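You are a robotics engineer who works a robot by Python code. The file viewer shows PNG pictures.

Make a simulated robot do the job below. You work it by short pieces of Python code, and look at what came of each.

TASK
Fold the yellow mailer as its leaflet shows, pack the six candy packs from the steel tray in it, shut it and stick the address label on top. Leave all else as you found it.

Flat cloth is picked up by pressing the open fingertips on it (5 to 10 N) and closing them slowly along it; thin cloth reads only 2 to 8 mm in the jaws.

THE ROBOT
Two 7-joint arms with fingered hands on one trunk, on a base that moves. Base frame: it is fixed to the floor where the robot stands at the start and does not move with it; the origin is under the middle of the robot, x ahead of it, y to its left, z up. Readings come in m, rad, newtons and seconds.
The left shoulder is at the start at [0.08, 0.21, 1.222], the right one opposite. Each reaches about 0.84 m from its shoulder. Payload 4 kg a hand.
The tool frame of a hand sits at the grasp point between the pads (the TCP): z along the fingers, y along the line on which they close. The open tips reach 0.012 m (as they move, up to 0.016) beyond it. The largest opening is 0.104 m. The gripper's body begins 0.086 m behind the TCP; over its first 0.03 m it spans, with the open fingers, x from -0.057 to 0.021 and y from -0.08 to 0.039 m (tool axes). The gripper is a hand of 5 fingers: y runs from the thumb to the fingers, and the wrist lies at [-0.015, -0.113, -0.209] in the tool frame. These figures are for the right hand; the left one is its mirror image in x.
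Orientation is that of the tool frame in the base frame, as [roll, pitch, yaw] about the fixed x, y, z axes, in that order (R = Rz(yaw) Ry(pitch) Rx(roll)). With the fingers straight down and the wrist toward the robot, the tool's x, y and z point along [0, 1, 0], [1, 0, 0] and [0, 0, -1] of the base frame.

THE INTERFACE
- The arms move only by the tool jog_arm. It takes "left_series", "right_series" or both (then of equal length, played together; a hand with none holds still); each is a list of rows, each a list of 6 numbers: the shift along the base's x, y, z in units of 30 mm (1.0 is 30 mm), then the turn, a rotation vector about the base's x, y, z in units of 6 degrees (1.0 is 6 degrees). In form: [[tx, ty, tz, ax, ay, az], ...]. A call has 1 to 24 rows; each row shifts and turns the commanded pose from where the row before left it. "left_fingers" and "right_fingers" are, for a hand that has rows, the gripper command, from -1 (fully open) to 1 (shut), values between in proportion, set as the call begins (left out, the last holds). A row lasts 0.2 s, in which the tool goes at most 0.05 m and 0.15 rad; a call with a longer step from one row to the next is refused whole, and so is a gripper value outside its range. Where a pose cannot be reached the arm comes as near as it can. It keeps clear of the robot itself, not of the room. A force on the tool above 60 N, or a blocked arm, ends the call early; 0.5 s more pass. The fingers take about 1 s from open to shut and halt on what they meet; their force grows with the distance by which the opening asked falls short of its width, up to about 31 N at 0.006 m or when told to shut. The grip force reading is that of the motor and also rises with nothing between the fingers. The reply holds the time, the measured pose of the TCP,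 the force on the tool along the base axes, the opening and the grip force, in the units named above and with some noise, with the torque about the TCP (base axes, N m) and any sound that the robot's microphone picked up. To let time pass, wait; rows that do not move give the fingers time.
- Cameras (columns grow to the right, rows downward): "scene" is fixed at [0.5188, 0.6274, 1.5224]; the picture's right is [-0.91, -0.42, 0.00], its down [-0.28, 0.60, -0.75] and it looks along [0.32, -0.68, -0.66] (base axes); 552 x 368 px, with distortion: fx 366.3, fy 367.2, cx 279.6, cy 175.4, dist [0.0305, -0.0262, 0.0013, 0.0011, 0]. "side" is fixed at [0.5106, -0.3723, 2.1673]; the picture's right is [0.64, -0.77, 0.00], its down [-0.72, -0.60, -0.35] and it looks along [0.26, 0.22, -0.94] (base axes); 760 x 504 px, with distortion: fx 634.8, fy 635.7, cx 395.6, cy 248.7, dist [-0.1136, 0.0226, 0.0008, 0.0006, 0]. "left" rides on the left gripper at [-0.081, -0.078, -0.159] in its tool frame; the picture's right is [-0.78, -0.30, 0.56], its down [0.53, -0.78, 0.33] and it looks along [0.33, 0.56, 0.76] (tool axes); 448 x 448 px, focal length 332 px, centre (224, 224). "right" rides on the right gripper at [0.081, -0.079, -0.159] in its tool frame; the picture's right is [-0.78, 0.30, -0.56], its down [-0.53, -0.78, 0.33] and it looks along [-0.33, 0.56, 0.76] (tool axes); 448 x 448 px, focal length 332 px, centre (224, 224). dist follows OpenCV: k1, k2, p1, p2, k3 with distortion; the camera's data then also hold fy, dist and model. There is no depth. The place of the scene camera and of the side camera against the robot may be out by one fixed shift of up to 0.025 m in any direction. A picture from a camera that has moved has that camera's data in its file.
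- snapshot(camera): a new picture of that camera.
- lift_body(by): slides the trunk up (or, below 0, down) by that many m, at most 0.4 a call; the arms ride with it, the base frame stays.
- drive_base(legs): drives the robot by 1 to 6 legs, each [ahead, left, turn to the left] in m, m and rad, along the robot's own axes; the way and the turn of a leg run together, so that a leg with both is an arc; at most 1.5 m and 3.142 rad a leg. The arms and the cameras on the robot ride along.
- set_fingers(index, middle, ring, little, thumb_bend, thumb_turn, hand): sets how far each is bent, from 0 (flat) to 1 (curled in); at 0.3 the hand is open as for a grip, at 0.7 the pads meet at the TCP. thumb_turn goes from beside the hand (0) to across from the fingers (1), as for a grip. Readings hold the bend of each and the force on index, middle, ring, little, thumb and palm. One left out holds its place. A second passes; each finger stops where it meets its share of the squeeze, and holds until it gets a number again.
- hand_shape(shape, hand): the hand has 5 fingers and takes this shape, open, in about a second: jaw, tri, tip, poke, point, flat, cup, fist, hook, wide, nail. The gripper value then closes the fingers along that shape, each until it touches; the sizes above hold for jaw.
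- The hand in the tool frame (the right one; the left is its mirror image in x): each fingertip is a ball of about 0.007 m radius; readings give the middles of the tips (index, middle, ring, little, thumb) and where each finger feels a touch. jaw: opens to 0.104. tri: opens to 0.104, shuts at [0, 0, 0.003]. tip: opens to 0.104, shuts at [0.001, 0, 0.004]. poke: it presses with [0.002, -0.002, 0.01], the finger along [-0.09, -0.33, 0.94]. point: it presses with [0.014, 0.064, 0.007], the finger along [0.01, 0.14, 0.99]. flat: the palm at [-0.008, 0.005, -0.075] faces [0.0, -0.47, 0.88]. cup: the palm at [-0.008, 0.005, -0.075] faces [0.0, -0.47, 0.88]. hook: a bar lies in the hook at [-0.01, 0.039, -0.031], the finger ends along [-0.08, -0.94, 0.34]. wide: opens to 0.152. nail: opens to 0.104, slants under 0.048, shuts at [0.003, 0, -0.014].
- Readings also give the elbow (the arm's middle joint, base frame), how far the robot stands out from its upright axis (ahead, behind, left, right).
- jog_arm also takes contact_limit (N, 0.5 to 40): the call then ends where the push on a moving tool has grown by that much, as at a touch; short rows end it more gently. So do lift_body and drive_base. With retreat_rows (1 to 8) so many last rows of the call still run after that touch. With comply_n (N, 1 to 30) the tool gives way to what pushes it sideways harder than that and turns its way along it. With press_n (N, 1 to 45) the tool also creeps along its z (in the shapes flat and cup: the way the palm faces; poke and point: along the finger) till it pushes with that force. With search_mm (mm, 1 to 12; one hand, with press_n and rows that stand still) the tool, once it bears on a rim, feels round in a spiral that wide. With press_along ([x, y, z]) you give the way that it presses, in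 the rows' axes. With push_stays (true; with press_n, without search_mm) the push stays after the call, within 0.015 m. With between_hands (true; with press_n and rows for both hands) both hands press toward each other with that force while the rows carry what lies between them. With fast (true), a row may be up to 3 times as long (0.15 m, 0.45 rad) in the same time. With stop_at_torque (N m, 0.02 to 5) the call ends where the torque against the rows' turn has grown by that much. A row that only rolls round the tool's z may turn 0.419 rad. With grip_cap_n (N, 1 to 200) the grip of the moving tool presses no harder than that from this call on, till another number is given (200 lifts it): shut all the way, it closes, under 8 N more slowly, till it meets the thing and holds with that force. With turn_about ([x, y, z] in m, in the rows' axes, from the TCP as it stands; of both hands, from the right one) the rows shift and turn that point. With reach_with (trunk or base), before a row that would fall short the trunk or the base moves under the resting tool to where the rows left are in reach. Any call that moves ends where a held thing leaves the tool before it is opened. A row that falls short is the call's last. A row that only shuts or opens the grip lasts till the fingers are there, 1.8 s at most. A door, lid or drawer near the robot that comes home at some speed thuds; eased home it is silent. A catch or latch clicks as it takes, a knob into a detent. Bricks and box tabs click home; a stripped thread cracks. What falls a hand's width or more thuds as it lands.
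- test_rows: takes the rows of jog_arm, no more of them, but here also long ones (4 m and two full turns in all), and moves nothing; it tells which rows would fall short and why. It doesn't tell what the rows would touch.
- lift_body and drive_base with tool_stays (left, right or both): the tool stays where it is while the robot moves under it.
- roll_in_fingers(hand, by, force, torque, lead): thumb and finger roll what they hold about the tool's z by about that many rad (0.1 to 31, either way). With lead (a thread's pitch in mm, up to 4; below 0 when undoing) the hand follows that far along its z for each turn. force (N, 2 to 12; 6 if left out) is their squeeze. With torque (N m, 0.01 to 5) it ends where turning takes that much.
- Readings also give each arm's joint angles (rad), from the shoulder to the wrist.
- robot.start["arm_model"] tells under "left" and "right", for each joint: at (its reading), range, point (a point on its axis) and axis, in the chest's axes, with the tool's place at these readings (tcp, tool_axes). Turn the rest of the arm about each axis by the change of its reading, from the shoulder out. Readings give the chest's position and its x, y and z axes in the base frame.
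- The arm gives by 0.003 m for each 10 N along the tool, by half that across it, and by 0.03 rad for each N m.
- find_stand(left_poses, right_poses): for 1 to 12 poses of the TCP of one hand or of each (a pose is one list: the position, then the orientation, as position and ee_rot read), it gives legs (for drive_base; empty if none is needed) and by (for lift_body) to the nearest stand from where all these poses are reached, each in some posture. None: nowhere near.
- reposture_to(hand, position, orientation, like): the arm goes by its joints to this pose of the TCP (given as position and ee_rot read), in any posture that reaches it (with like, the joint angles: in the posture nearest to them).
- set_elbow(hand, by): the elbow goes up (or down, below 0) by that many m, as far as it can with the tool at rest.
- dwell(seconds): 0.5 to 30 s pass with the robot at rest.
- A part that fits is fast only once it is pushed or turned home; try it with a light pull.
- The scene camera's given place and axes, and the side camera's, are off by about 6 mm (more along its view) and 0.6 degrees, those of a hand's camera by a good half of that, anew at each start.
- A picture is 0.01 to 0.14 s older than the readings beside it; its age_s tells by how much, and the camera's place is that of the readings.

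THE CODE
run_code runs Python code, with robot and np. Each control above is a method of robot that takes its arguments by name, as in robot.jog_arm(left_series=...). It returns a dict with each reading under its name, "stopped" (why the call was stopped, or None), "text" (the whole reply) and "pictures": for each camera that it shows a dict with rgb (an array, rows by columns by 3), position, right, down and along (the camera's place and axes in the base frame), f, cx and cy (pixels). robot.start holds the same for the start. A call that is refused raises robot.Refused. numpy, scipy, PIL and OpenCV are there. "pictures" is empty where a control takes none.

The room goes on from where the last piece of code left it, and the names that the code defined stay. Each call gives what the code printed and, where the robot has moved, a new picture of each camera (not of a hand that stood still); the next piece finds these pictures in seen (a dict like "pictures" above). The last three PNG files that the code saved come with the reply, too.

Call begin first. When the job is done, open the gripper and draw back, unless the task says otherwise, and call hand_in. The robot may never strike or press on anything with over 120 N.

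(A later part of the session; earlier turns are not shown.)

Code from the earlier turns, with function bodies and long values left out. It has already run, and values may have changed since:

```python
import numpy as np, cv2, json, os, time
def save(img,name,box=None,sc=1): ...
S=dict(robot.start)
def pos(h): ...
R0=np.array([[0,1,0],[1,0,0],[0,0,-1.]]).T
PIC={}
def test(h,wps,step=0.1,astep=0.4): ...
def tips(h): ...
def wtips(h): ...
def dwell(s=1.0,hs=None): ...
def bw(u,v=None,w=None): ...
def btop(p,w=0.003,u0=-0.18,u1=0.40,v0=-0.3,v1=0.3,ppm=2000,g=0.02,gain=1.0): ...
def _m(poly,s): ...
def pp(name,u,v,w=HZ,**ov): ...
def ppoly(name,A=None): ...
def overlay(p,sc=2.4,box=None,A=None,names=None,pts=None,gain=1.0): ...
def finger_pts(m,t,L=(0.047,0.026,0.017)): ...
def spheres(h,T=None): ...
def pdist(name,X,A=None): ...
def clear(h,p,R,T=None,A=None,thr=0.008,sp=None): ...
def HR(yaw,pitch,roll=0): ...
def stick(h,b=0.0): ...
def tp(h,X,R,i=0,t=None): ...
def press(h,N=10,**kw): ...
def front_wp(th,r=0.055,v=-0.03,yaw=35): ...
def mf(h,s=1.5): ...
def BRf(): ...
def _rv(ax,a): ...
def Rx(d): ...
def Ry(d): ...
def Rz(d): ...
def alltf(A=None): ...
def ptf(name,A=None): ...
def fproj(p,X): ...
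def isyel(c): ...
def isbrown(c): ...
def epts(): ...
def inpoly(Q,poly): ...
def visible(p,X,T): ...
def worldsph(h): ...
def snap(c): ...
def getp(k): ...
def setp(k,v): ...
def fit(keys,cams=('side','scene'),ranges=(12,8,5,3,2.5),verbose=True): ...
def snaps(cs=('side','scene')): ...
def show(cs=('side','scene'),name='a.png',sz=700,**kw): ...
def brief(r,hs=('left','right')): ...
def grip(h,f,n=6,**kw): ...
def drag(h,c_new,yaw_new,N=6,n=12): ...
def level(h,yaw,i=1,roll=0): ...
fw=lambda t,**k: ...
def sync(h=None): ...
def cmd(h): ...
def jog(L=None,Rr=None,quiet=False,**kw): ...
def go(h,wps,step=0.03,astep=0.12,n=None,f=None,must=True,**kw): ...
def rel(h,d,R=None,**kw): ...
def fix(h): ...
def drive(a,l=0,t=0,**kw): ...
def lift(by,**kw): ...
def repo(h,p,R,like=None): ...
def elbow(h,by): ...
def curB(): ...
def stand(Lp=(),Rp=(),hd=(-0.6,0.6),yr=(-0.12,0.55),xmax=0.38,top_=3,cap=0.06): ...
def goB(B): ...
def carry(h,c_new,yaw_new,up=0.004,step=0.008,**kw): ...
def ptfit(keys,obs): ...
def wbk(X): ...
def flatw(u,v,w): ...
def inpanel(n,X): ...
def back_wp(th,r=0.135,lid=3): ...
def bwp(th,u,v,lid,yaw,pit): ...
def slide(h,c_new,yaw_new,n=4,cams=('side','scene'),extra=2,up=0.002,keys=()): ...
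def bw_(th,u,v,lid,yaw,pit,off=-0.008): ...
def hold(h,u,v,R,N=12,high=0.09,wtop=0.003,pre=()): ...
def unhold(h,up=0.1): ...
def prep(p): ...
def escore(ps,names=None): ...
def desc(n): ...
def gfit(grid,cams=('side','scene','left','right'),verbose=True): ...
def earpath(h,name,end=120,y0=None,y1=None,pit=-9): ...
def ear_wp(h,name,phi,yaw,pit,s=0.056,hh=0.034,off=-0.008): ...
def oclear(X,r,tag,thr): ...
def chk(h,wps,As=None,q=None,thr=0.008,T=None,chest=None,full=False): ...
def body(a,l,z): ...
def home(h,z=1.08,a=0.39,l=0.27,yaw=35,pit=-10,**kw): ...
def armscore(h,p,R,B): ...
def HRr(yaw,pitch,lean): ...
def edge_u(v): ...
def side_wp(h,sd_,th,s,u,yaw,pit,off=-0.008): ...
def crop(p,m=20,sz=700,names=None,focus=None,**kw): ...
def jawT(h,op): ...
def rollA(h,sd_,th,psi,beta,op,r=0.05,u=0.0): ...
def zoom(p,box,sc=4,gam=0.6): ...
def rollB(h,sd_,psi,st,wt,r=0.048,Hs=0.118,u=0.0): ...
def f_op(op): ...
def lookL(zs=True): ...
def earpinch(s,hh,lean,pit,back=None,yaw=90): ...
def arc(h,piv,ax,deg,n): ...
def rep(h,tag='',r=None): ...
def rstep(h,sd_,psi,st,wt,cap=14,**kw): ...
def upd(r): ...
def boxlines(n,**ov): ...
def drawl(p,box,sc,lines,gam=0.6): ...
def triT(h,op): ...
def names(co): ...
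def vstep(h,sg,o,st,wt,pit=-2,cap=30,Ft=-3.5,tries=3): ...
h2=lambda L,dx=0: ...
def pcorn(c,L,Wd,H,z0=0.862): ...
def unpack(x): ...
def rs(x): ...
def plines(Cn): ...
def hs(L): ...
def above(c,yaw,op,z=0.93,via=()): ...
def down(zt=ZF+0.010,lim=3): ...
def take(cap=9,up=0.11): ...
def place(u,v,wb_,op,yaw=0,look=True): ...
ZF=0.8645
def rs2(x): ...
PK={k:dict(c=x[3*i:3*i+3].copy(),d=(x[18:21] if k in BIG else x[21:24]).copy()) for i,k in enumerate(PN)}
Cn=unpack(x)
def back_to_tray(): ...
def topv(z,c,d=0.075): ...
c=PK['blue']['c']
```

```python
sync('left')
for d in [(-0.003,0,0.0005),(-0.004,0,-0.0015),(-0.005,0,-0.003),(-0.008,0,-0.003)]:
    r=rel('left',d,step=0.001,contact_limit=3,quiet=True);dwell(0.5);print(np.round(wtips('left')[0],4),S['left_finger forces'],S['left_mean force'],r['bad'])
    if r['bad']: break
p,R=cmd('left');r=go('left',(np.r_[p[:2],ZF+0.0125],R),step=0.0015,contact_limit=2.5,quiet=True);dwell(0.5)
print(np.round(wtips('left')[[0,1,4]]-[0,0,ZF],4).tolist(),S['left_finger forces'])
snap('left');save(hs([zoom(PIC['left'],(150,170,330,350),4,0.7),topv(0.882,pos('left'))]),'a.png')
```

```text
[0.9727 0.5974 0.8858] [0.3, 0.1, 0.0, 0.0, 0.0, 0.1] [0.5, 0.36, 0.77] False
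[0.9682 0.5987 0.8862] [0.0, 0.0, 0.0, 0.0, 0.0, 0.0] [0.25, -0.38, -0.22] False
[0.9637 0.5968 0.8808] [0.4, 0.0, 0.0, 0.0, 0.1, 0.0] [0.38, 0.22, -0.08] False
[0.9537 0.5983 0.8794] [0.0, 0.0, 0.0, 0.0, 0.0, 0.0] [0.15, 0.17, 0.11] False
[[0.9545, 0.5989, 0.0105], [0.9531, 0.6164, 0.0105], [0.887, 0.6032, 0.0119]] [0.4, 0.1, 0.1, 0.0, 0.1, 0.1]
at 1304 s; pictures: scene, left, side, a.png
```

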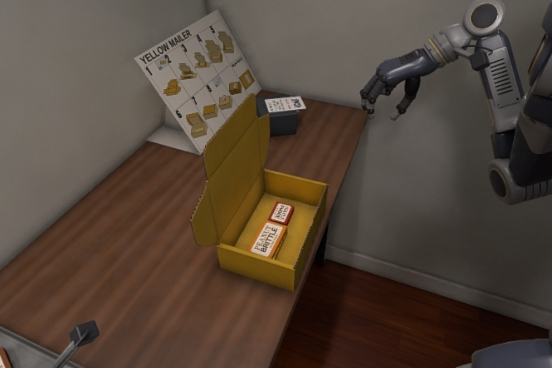

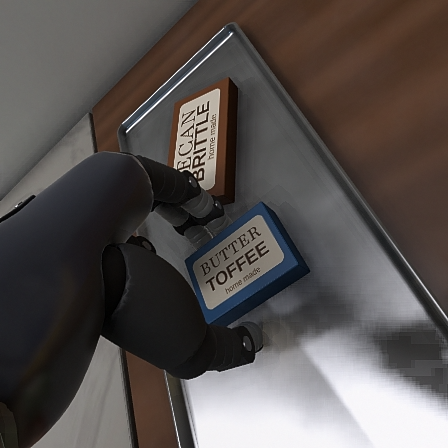

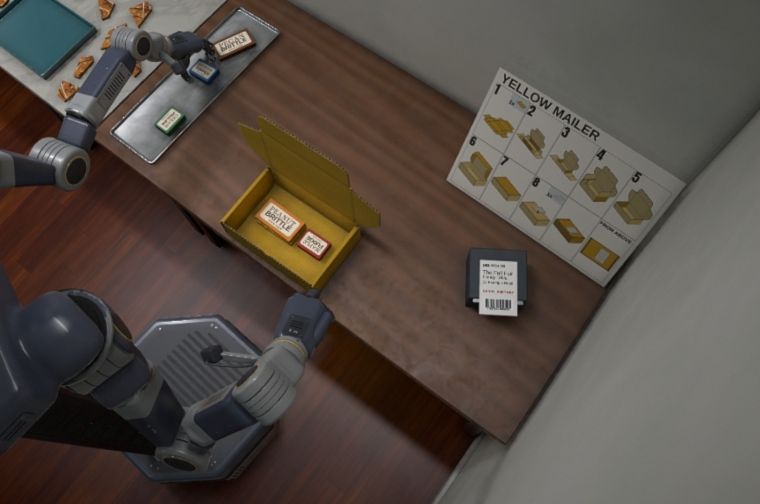

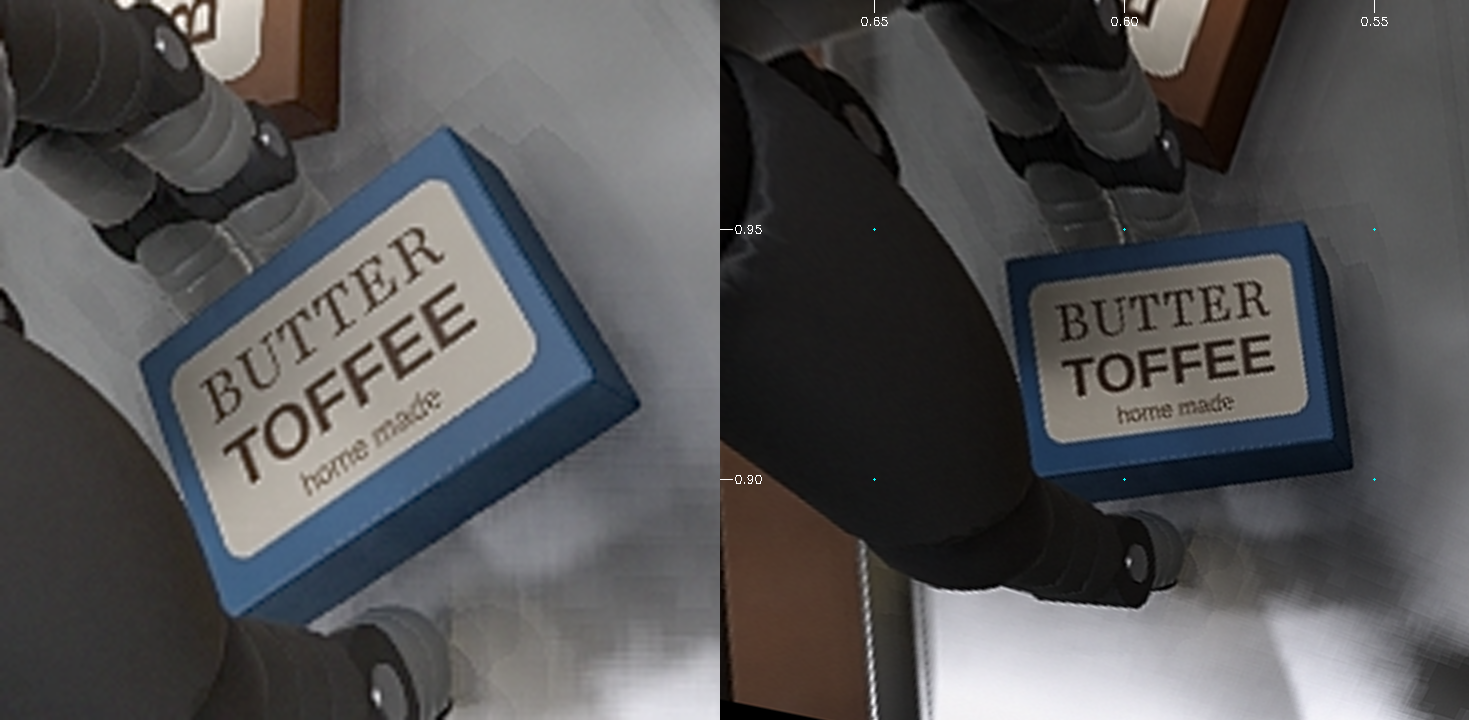

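```python
rel('left',(0.005,-0.013,0),step=0.003,quiet=True);dwell(0.5)
z0=take();snap('left');save(zoom(PIC['left'],(100,150,448,448),2,0.9),'a.png')
if 0.036<S['left_gripper_width']<0.047: place(0.01,-0.054,0.02,0.053)
```

```text
grip 0.0385 [4.8, 4.0, 0.1, 0.0, 8.7, 0.1] tips z [0.01   0.0108 0.0112]
lift 0.0381 [4.9, 3.8, 0.0, 0.1, 8.7, 0.0] [-0.16, 0.3, -0.17]
set [ 0.0095 -0.0551  0.0355] [0.11, -0.14, 0.22] [4.7, 4.2, 0.1, 0.0, 8.7, 0.1] True
open 0.0528 [0.0, 0.0, 0.0, 0.1, 0.1, 0.1]
fit {'x': '754.3±0.1', 'y': '121.9±0.1', 'yaw': '5.1±0.0', 'back': '87.1±0.2', 'lid': '1.3±0.3', 'front': '90.3±0.2'} n [279, 360, 228] med 0.6
at 1332 s; pictures: scene, left, side, a.png, b.png
```

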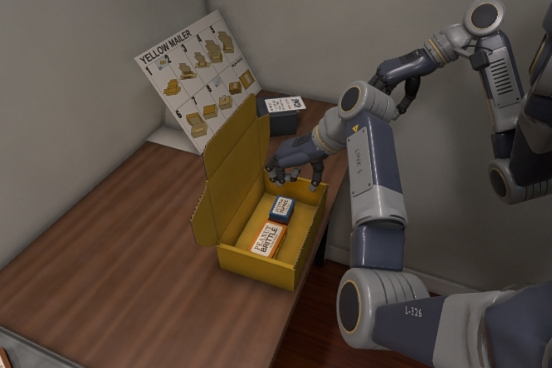

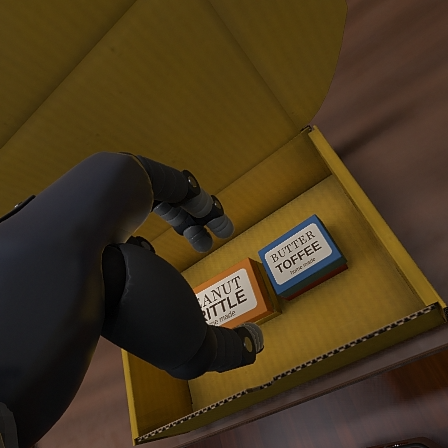

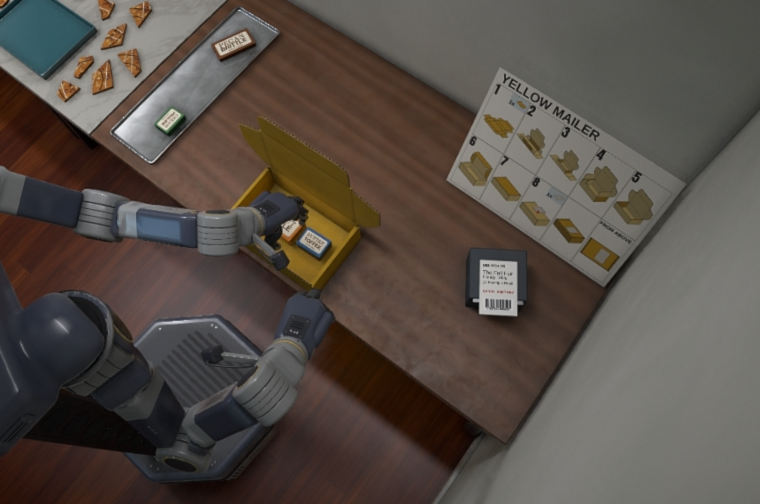

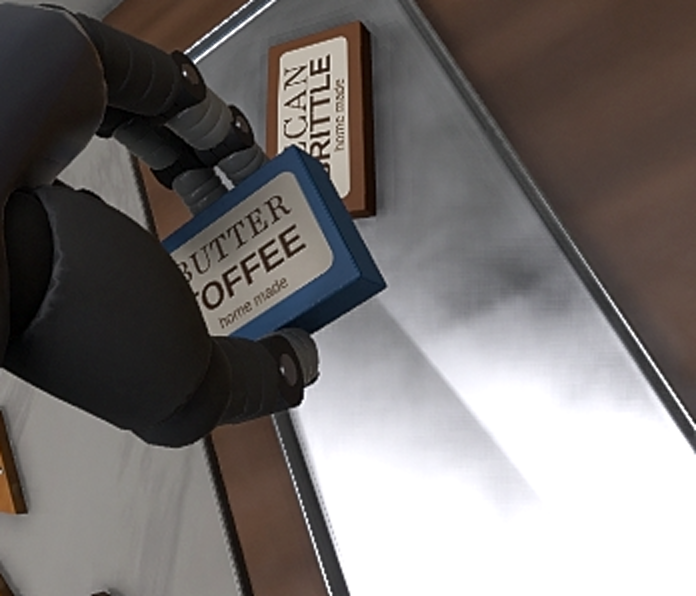

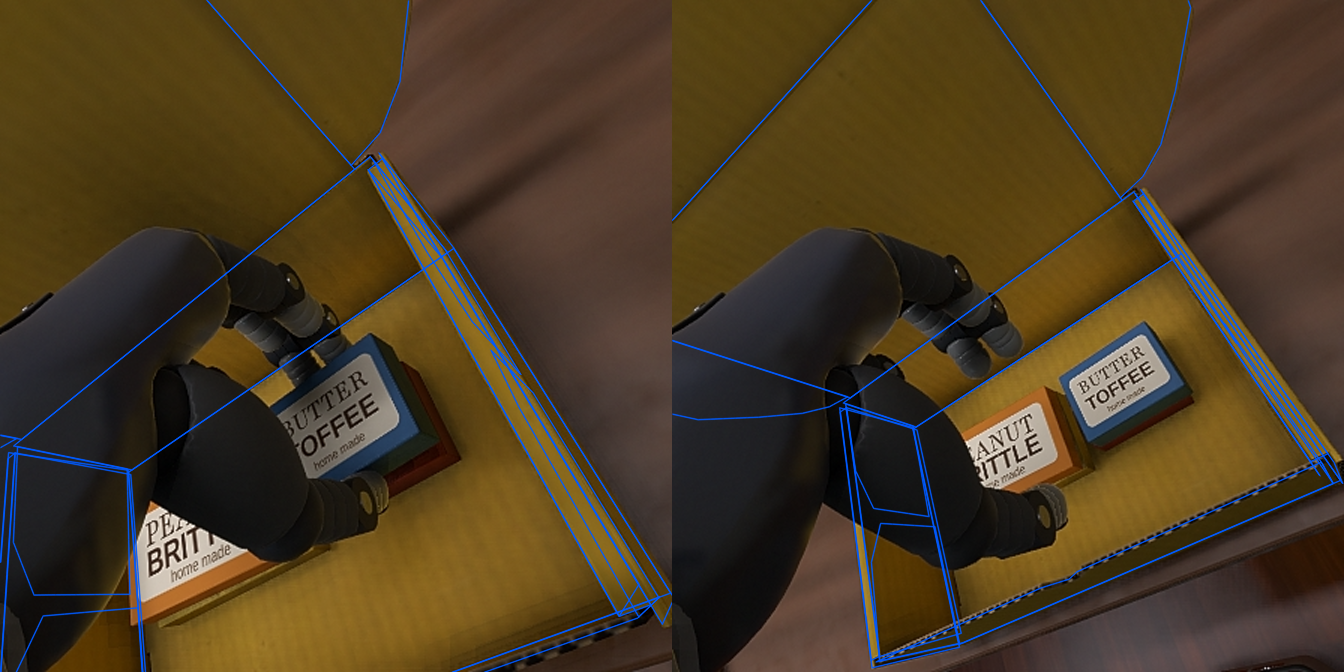

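```python
c=PK['green']['c'];Rg=Rz(c[2]-90)@R0
chk('left',[(np.array([0.77,0.556,0.97]),Rg),(np.array([0.7755,0.556,0.878]),Rg)],thr=0.0,full=True)
above(c+[-0.0004,0.005,0],c[2]-90,0.054,via=back_to_tray()+[(np.array([0.76,0.55,1.0]),Rz(-50)@R0)],z=0.915)
snap('left')
save(hs([drawl(PIC['left'],(100,150,448,448),2.5,[(plines(Cn[k]),(0,255,255)) for k in ('green',)],0.9),topv(0.882,c)]),'a.png')
print(np.round(wtips('left')[[0,1,4]],4))
```

```text
0 [0.77  0.556 0.97 ]  [ 0.5  0.7 -0.1  1.2  0.7 -2.  -1.6] {}
1 [0.776 0.556 0.878]  [ 0.5  0.6 -0.1  0.9  0.7 -1.8 -1.8] {'tray': 'thumb3:-8'}
[[0.7708 0.5231 0.9118]
 [0.7883 0.5236 0.9114]
 [0.7733 0.5921 0.9122]]
at 1342 s; pictures: scene, left, side, a.png
```

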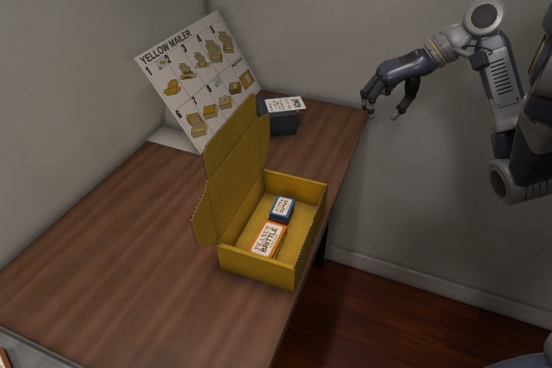

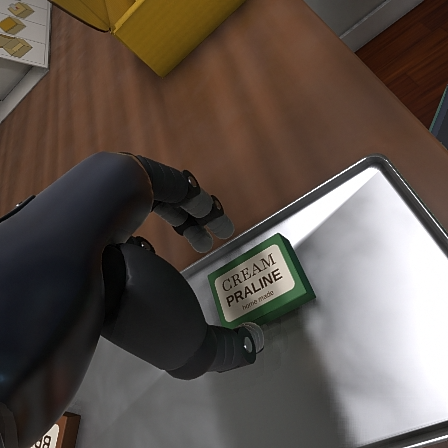

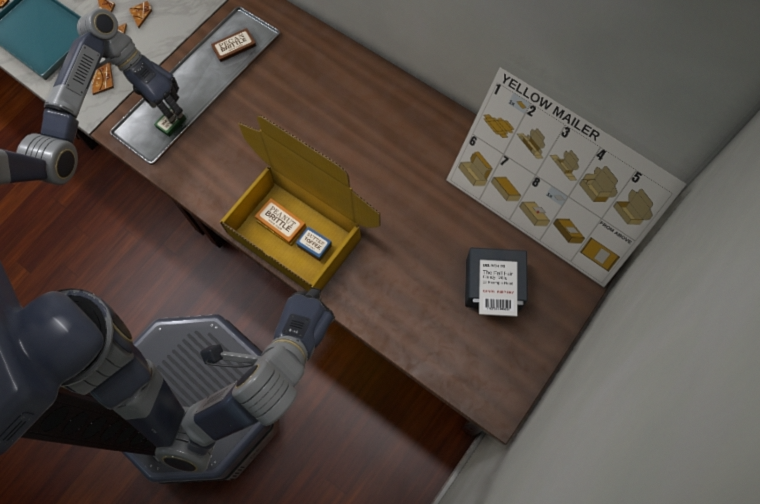

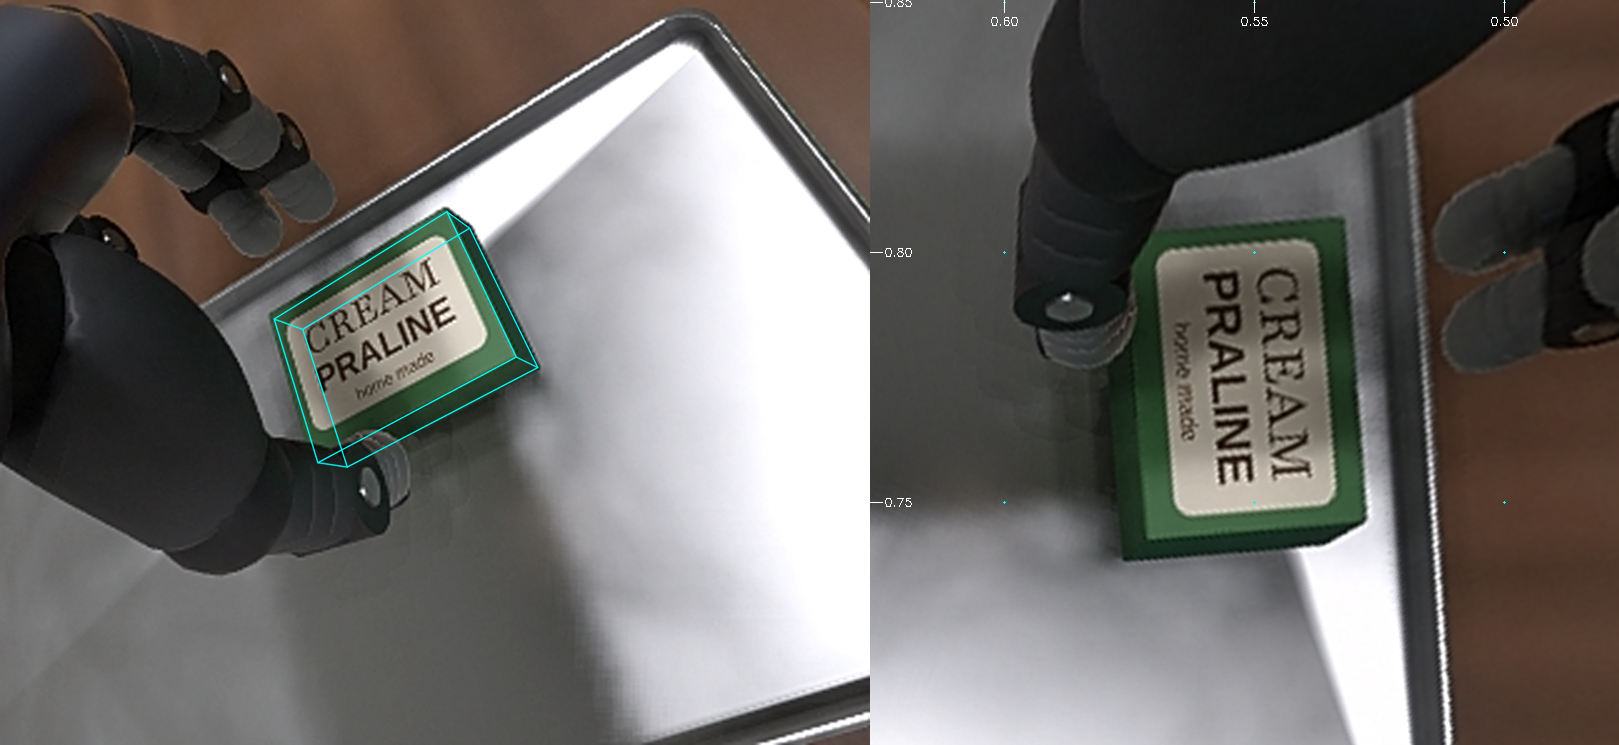

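```python
rel('left',(-0.002,-0.002,0),quiet=True)
r=down(ZF+0.013,2.5)
if wtips('left')[[0,1,4],2].max()<ZF+0.015:
    z0=take();snap('left');save(zoom(PIC['left'],(100,150,448,448),2,0.9),'a.png')
    if 0.036<S['left_gripper_width']<0.047:
        go('left',(np.array([0.77,0.54,1.0]),Rz(-40)@R0),quiet=True)
        place(0.01,-0.054,0.038,0.053)
```

```text
down [0.7744 0.5578 0.8773] tips z [0.0092 0.0088 0.0096] [0.1, 0.0, 0.0, 0.0, 0.1, 0.0] [0.38, 0.07, -0.05] False
grip 0.0405 [4.3, 4.1, 0.0, 0.0, 8.3, 0.1] tips z [0.0086 0.0082 0.0102]
lift 0.0405 [4.1, 4.1, 0.0, 0.0, 8.3, 0.0] [0.22, 0.17, -0.38]
set [ 0.0075 -0.0536  0.0528] [-0.12, 0.03, 0.04] [4.3, 4.2, 0.0, 0.0, 8.4, 0.0] True
open 0.0527 [0.0, 0.0, 0.1, 0.1, 0.0, 0.0]
fit {'x': '754.2±0.1', 'y': '122.3±0.1', 'yaw': '5.1±0.0', 'back': '86.8±0.2', 'lid': '1.7±0.3', 'front': '90.6±0.2'} n [284, 363, 218] med 0.67
at 1375 s; pictures: scene, left, side, a.png, b.png
```

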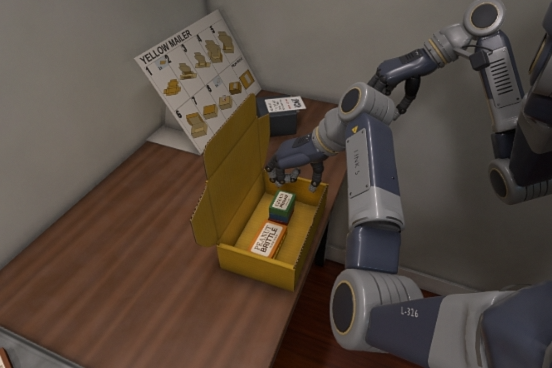

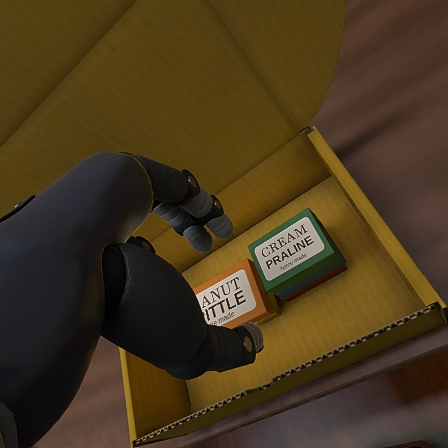

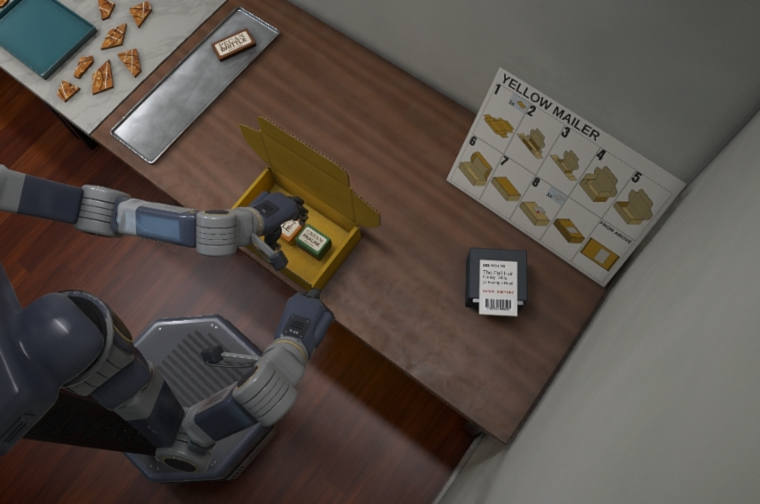

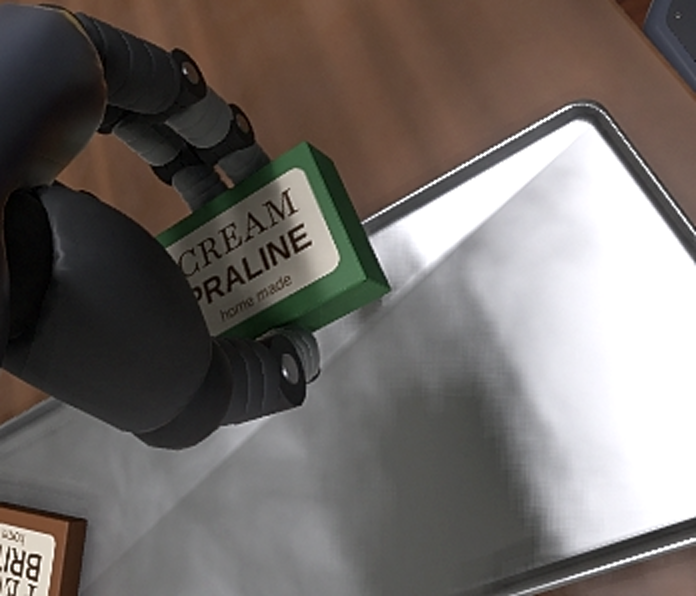

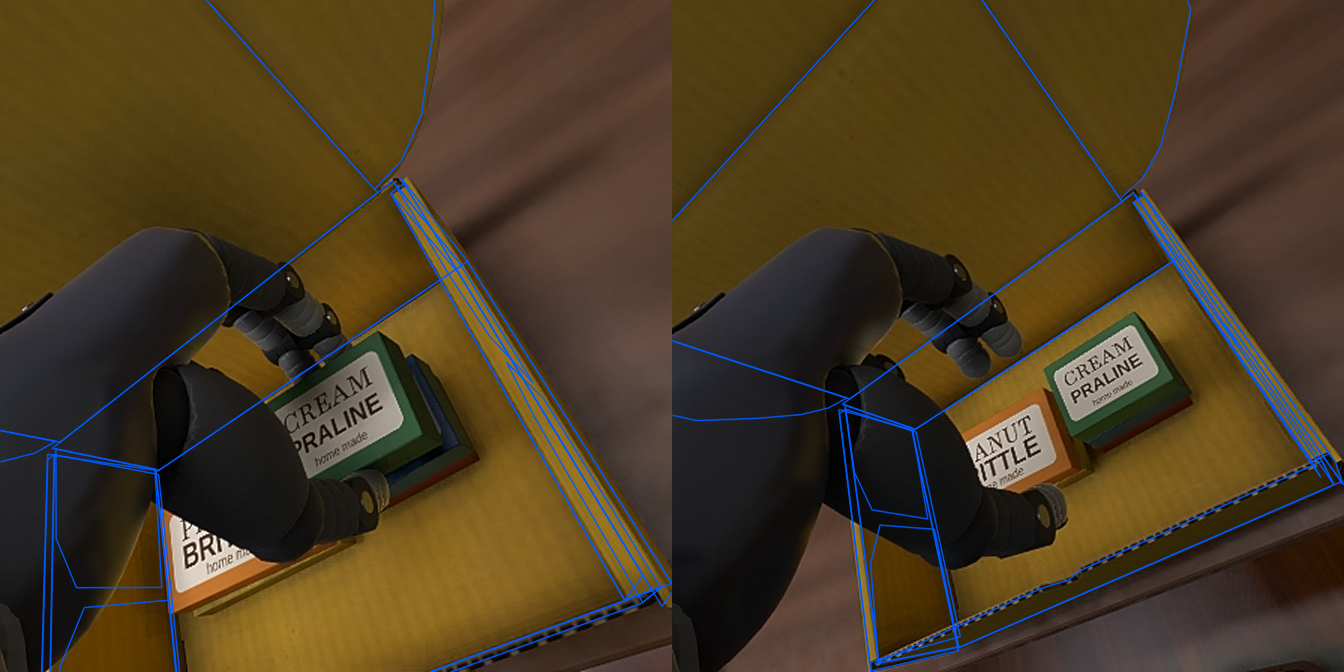

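```python
c=PK['brown']['c']+[-0.003,0,0]
Rb=Rz(c[2]-90)@R0
B1=stand([(np.array([c[0],c[1],0.877]),Rb),(np.array([c[0],c[1],0.96]),Rb)],hd=(-1.2,0.3),yr=(0.2,0.7),xmax=0.30)
Rb2=Rz(c[2]+90)@R0
B2=stand([(np.array([c[0],c[1],0.877]),Rb2),(np.array([c[0],c[1],0.96]),Rb2)],hd=(-1.2,0.3),yr=(0.2,0.7),xmax=0.30)
Rb3=Rz(c[2])@R0
B3=stand([(np.array([c[0],c[1],0.877]),Rb3),(np.array([0.8,0.585,0.877]),Rz(-86)@R0),(np.array([0.8,0.585,0.877]),Rz(4)@R0),(bw(0.01,0.04,0.04),HR(0,0))],hd=(-0.6,0.3),yr=(0.2,0.5),xmax=0.30)
```

```text
[ 0.3   0.68 -1.2   1.26] m=0.011 ['0.01/-45', '0.01/120']
[ 0.3   0.64 -1.05  1.26] m=0.009 ['0.01/-45', '0.01/120']
[ 0.3   0.68 -1.05  1.26] m=0.009 ['0.01/-45', '0.01/105']
[ 0.28  0.27 -0.    1.32] m=-0.190 ['-0.19/-45', '-0.17/-45']
[ 0.3   0.28 -0.45  1.21] m=0.061 ['0.06/-45', '0.07/-45']
[ 0.3   0.32 -0.45  1.21] m=0.064 ['0.06/-45', '0.07/-45']
[ 0.3   0.36 -0.45  1.21] m=0.064 ['0.06/-45', '0.07/-45']
[ 0.28  0.27 -0.    1.32] m=-0.064 ['-0.06/-45', '-0.04/-45']
[ 0.3   0.48 -0.45  1.31] m=0.049 ['0.07/15', '0.05/105', '0.07/15', '0.06/15']
[ 0.3   0.48 -0.6   1.36] m=0.049 ['0.07/15', '0.05/105', '0.07/30', '0.06/15']
[ 0.3   0.48 -0.45  1.26] m=0.049 ['0.07/15', '0.05/105', '0.06/15', '0.05/15']
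[ 0.28  0.27 -0.    1.32] m=-0.038 ['-0.04/-45', '0.03/105', '0.07/15', '0.07/30']
at 1375 s; pictures: none, as the robot has not moved
```

```python
go('left',back_to_tray()[:1]+[(np.array([0.66,0.62,1.12]),Rz(0)@Ry(-10)@R0)],quiet=True)
goB([0.29,0.32,-0.45,1.21])
path=[(np.array([0.88,0.54,1.0]),Rz(20)@R0),(np.array([1.0,0.59,0.97]),Rb2),(np.array([c[0],c[1],0.915]),Rb2),(np.array([c[0],c[1],0.877]),Rb2)]
chk('left',path,thr=0.0,full=True);test('left',path)
```

```text
t=1382.4 L p=[0.7821 0.4756 1.1172] F=[-0.3 -0.6  0. ] w=0.0527 ff=[0.0, 0.1, 0.0, 0.0, 0.0, 0.1] | R p=[ 0.4305 -0.1468  1.0984] F=[-0.1 -0.6  0.3] w=0.0358 ff=[0.1, 0.1, 0.1, 0.0, 0.0, 0.0] 
t=1384.3 L p=[0.7799 0.476  1.0069] F=[-0.3 -0.4  0.2] w=0.0527 ff=[0.0, 0.0, 0.1, 0.0, 0.0, 0.0] | R p=[ 0.4308 -0.1459  0.9883] F=[-0.3 -0.1  0.1] w=0.0358 ff=[0.0, 0.1, 0.0, 0.0, 0.1, 0.0] 
chest [0.2905, 0.3153, 1.2109]
stand [ 0.2886  0.3187 -0.446   1.2109]
0 [0.88 0.54 1.  ]  [ 0.4  0.6  0.2  1.9 -0.2 -1.9  0. ] {}
1 [1.   0.59 0.97]  [ 0.4  1.   0.2  1.  -0.8 -1.7  0.9] {}
2 [1.03  0.595 0.915]  [ 0.4  1.   0.2  0.8 -0.8 -1.5  1.1] {'tray': 'index3:9'}
3 [1.03  0.595 0.877]  [ 0.4  1.   0.2  0.7 -0.8 -1.4  1.1] {'tray': 'thumb3:-8'}
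every row is in reach
left fingertips at the last pose, as now bent (base frame): [[1.05, 0.623, 0.873], [1.034, 0.629, 0.873], [1.006, 0.595, 0.932], [0.995, 0.598, 0.939], [1.02, 0.562, 0.874]]
at 1384 s; pictures: scene, right, left, side
```

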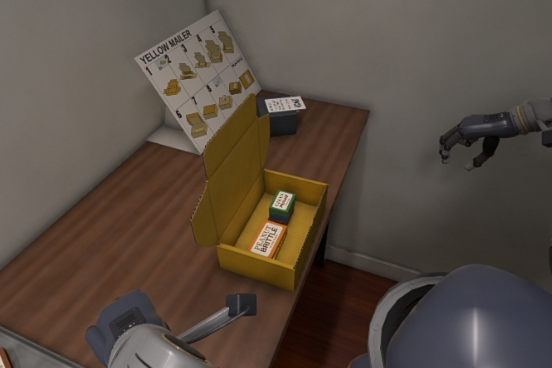

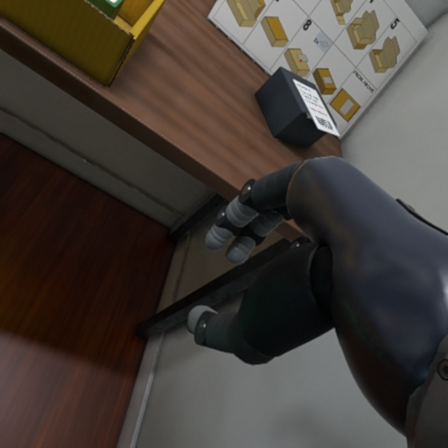

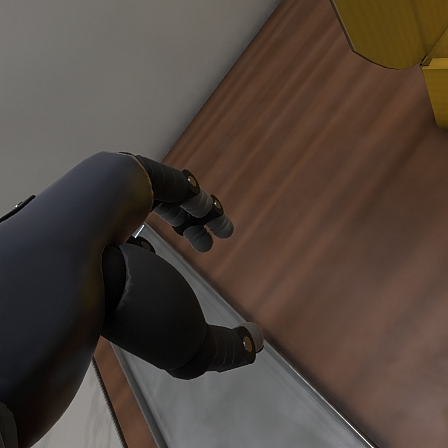

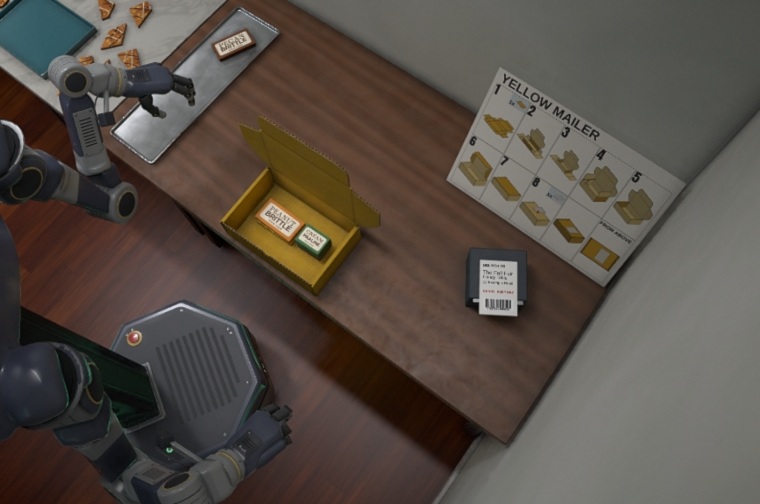

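```python
print(S['left_elbow'])
go('left',path[:1],f=f_op(0.07),quiet=True);print(S['left_elbow'])
go('left',[(np.array([0.94,0.565,0.99]),Rz(45)@R0)],quiet=True);print(S['left_elbow'])
above(c,c[2]+90,0.07,z=0.915);print(S['left_elbow'])
snap('left');save(topv(0.878,c),'a.png')
print(np.round(wtips('left')[[0,1,4]],4))
```

```text
[0.5426, 0.4768, 0.9213]
[0.6146, 0.4638, 0.9603]
[0.6454, 0.4589, 0.9794]
[0.6957, 0.4623, 1.0304]
[[1.0529 0.6333 0.9107]
 [1.0364 0.6405 0.911 ]
 [1.018  0.5565 0.9125]]
at 1392 s; pictures: scene, left, side, a.png
```

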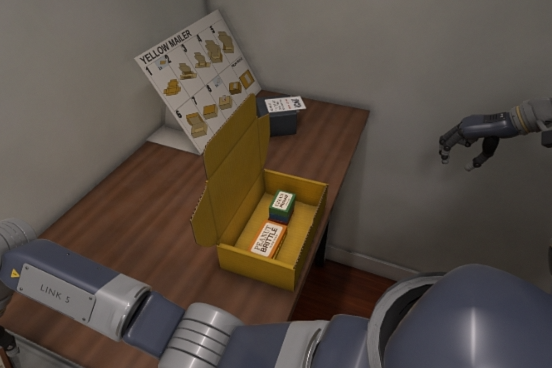

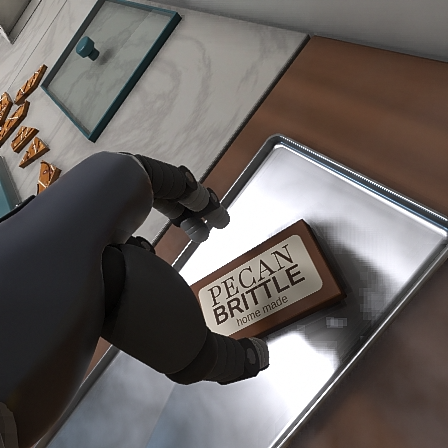

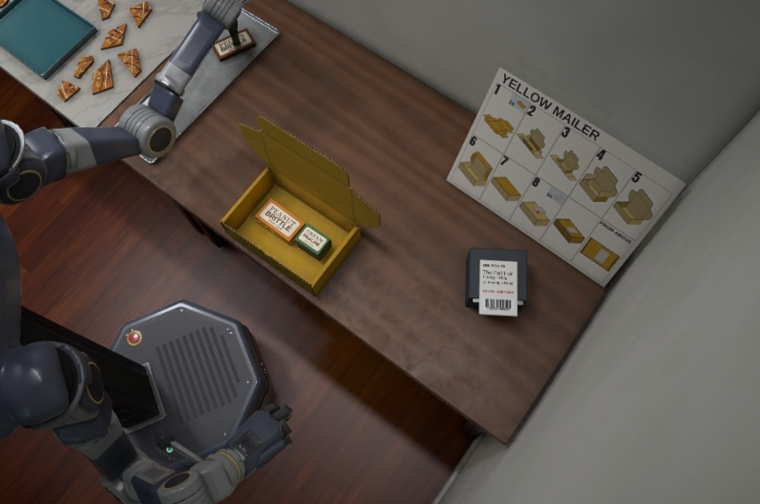

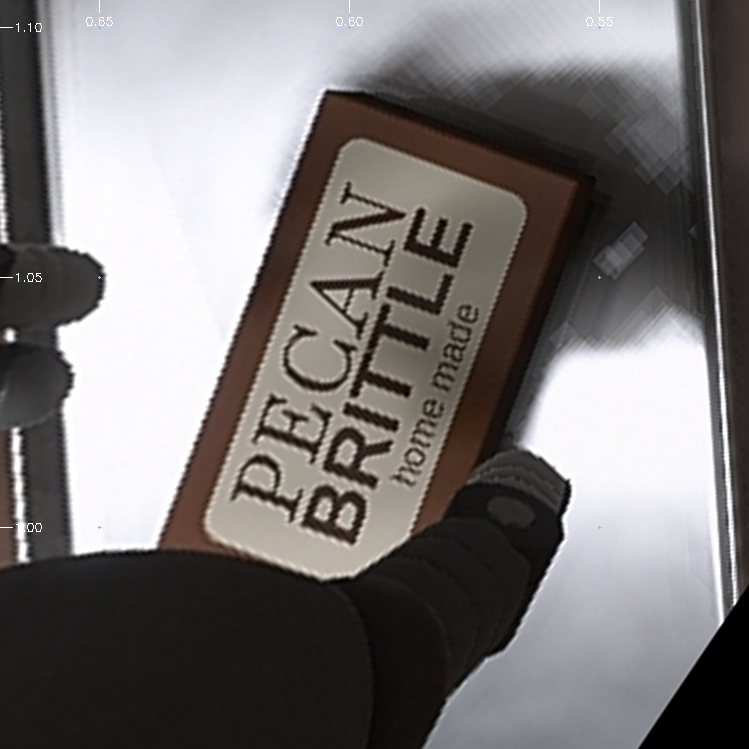

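```python
r=down(ZF+0.011,2.5)
if wtips('left')[[0,1,4],2].max()<ZF+0.0135:
    z0=take()
    print(S['left_gripper_width'])
    if 0.045<S['left_gripper_width']<0.056:
        go('left',[(np.array([0.95,0.57,1.02]),Rz(45)@R0)],step=0.02,quiet=True)
        lift(0.11)
        go('left',[(np.array([0.82,0.5,1.1]),Rz(-10)@R0)],step=0.02,quiet=True);print(S['left_elbow'])
        goB([0.283,0.27,0.0,1.32]);print(S['left_gripper_width'],S['left_finger forces'])
snap('left');save(zoom(PIC['left'],(100,150,448,448),2,0.9),'a.png')
```

```text
down [1.0323 0.5968 0.8762] tips z [0.0073 0.0076 0.0089] [0.0, 1.4, 0.1, 0.0, 0.1, 0.0] [-0.54, -0.05, 1.4] False
grip 0.0498 [4.7, 4.2, 0.0, 0.0, 8.9, 0.0] tips z [0.0087 0.008  0.0094]
lift 0.0498 [4.6, 4.3, 0.0, 0.0, 8.9, 0.1] [-0.09, 0.28, -0.73]
0.0498
t=1407.0 L p=[0.9483 0.5705 1.1282] F=[ 0.2 -0.5 -0.7] w=0.0498 ff=[4.6, 4.3, 0.1, 0.1, 8.8, 0.0] | R p=[ 0.4315 -0.1466  1.0974] F=[0.  0.2 0.2] w=0.0358 ff=[0.0, 0.1, 0.0, 0.0, 0.1, 0.1] 
chest [0.2918, 0.316, 1.3201]
[0.5787, 0.4681, 1.0475]
t=1411.9 L p=[0.6806 0.664  1.0988] F=[ 0.3  0.6 -0.6] w=0.0493 ff=[4.5, 4.1, 0.1, 0.0, 8.9, 0.0] | R p=[ 0.6136 -0.087   1.098 ] F=[-0.4  0.8  0.4] w=0.0358 ff=[0.0, 0.0, 0.0, 0.1, 0.0, 0.1] 
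stand [0.2821 0.2718 0.006  1.3197]
0.0493 [4.5, 4.1, 0.1, 0.0, 8.9, 0.0]
at 1412 s; pictures: scene, right, left, side, a.png
```

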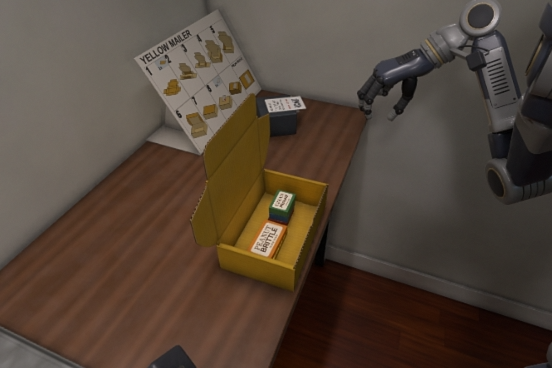

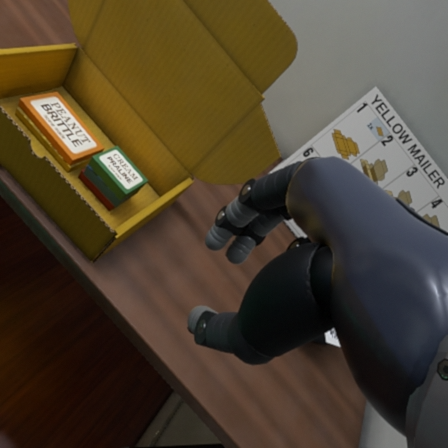

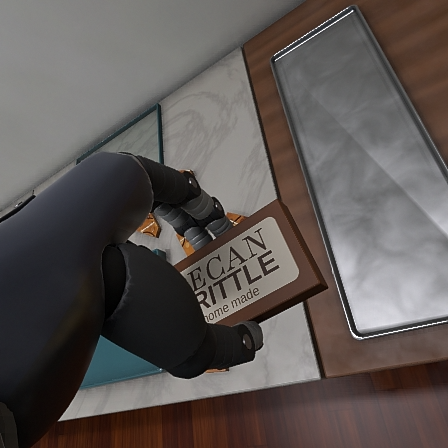

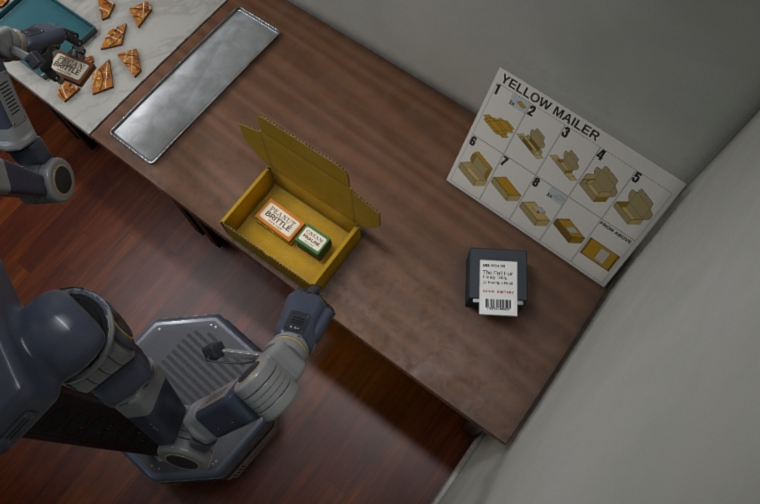

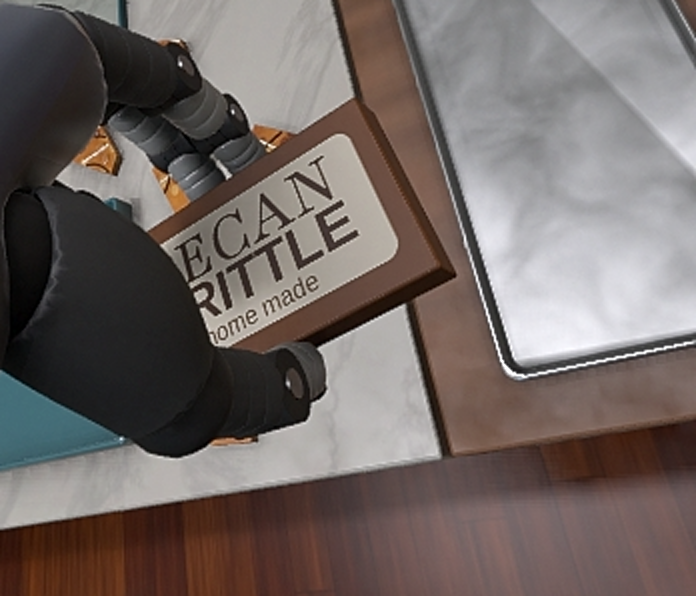

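```python
place(0.01,0.041,0.028,0.064)
snap('left');save(hs([btop(PIC['left'],w=0.04,u0=-0.09,u1=0.09,v0=-0.13,v1=0.13,ppm=3500),btop(PIC['side'],w=0.04,u0=-0.09,u1=0.09,v0=-0.13,v1=0.13,ppm=3500)]),'a.png')
```

```text
set [0.0108 0.0425 0.0444] [-0.08, 0.21, -0.29] [4.4, 4.3, 0.0, 0.0, 9.0, 0.0] True
open 0.0642 [0.1, 0.0, 0.0, 0.0, 0.0, 0.1]
fit {'x': '753.9±0.1', 'y': '121.6±0.1', 'yaw': '5.0±0.1', 'back': '86.6±0.2', 'lid': '2.0±0.3', 'front': '90.6±0.2'} n [296, 285, 223] med 0.66
at 1431 s; pictures: scene, left, side, b.png, a.png
```

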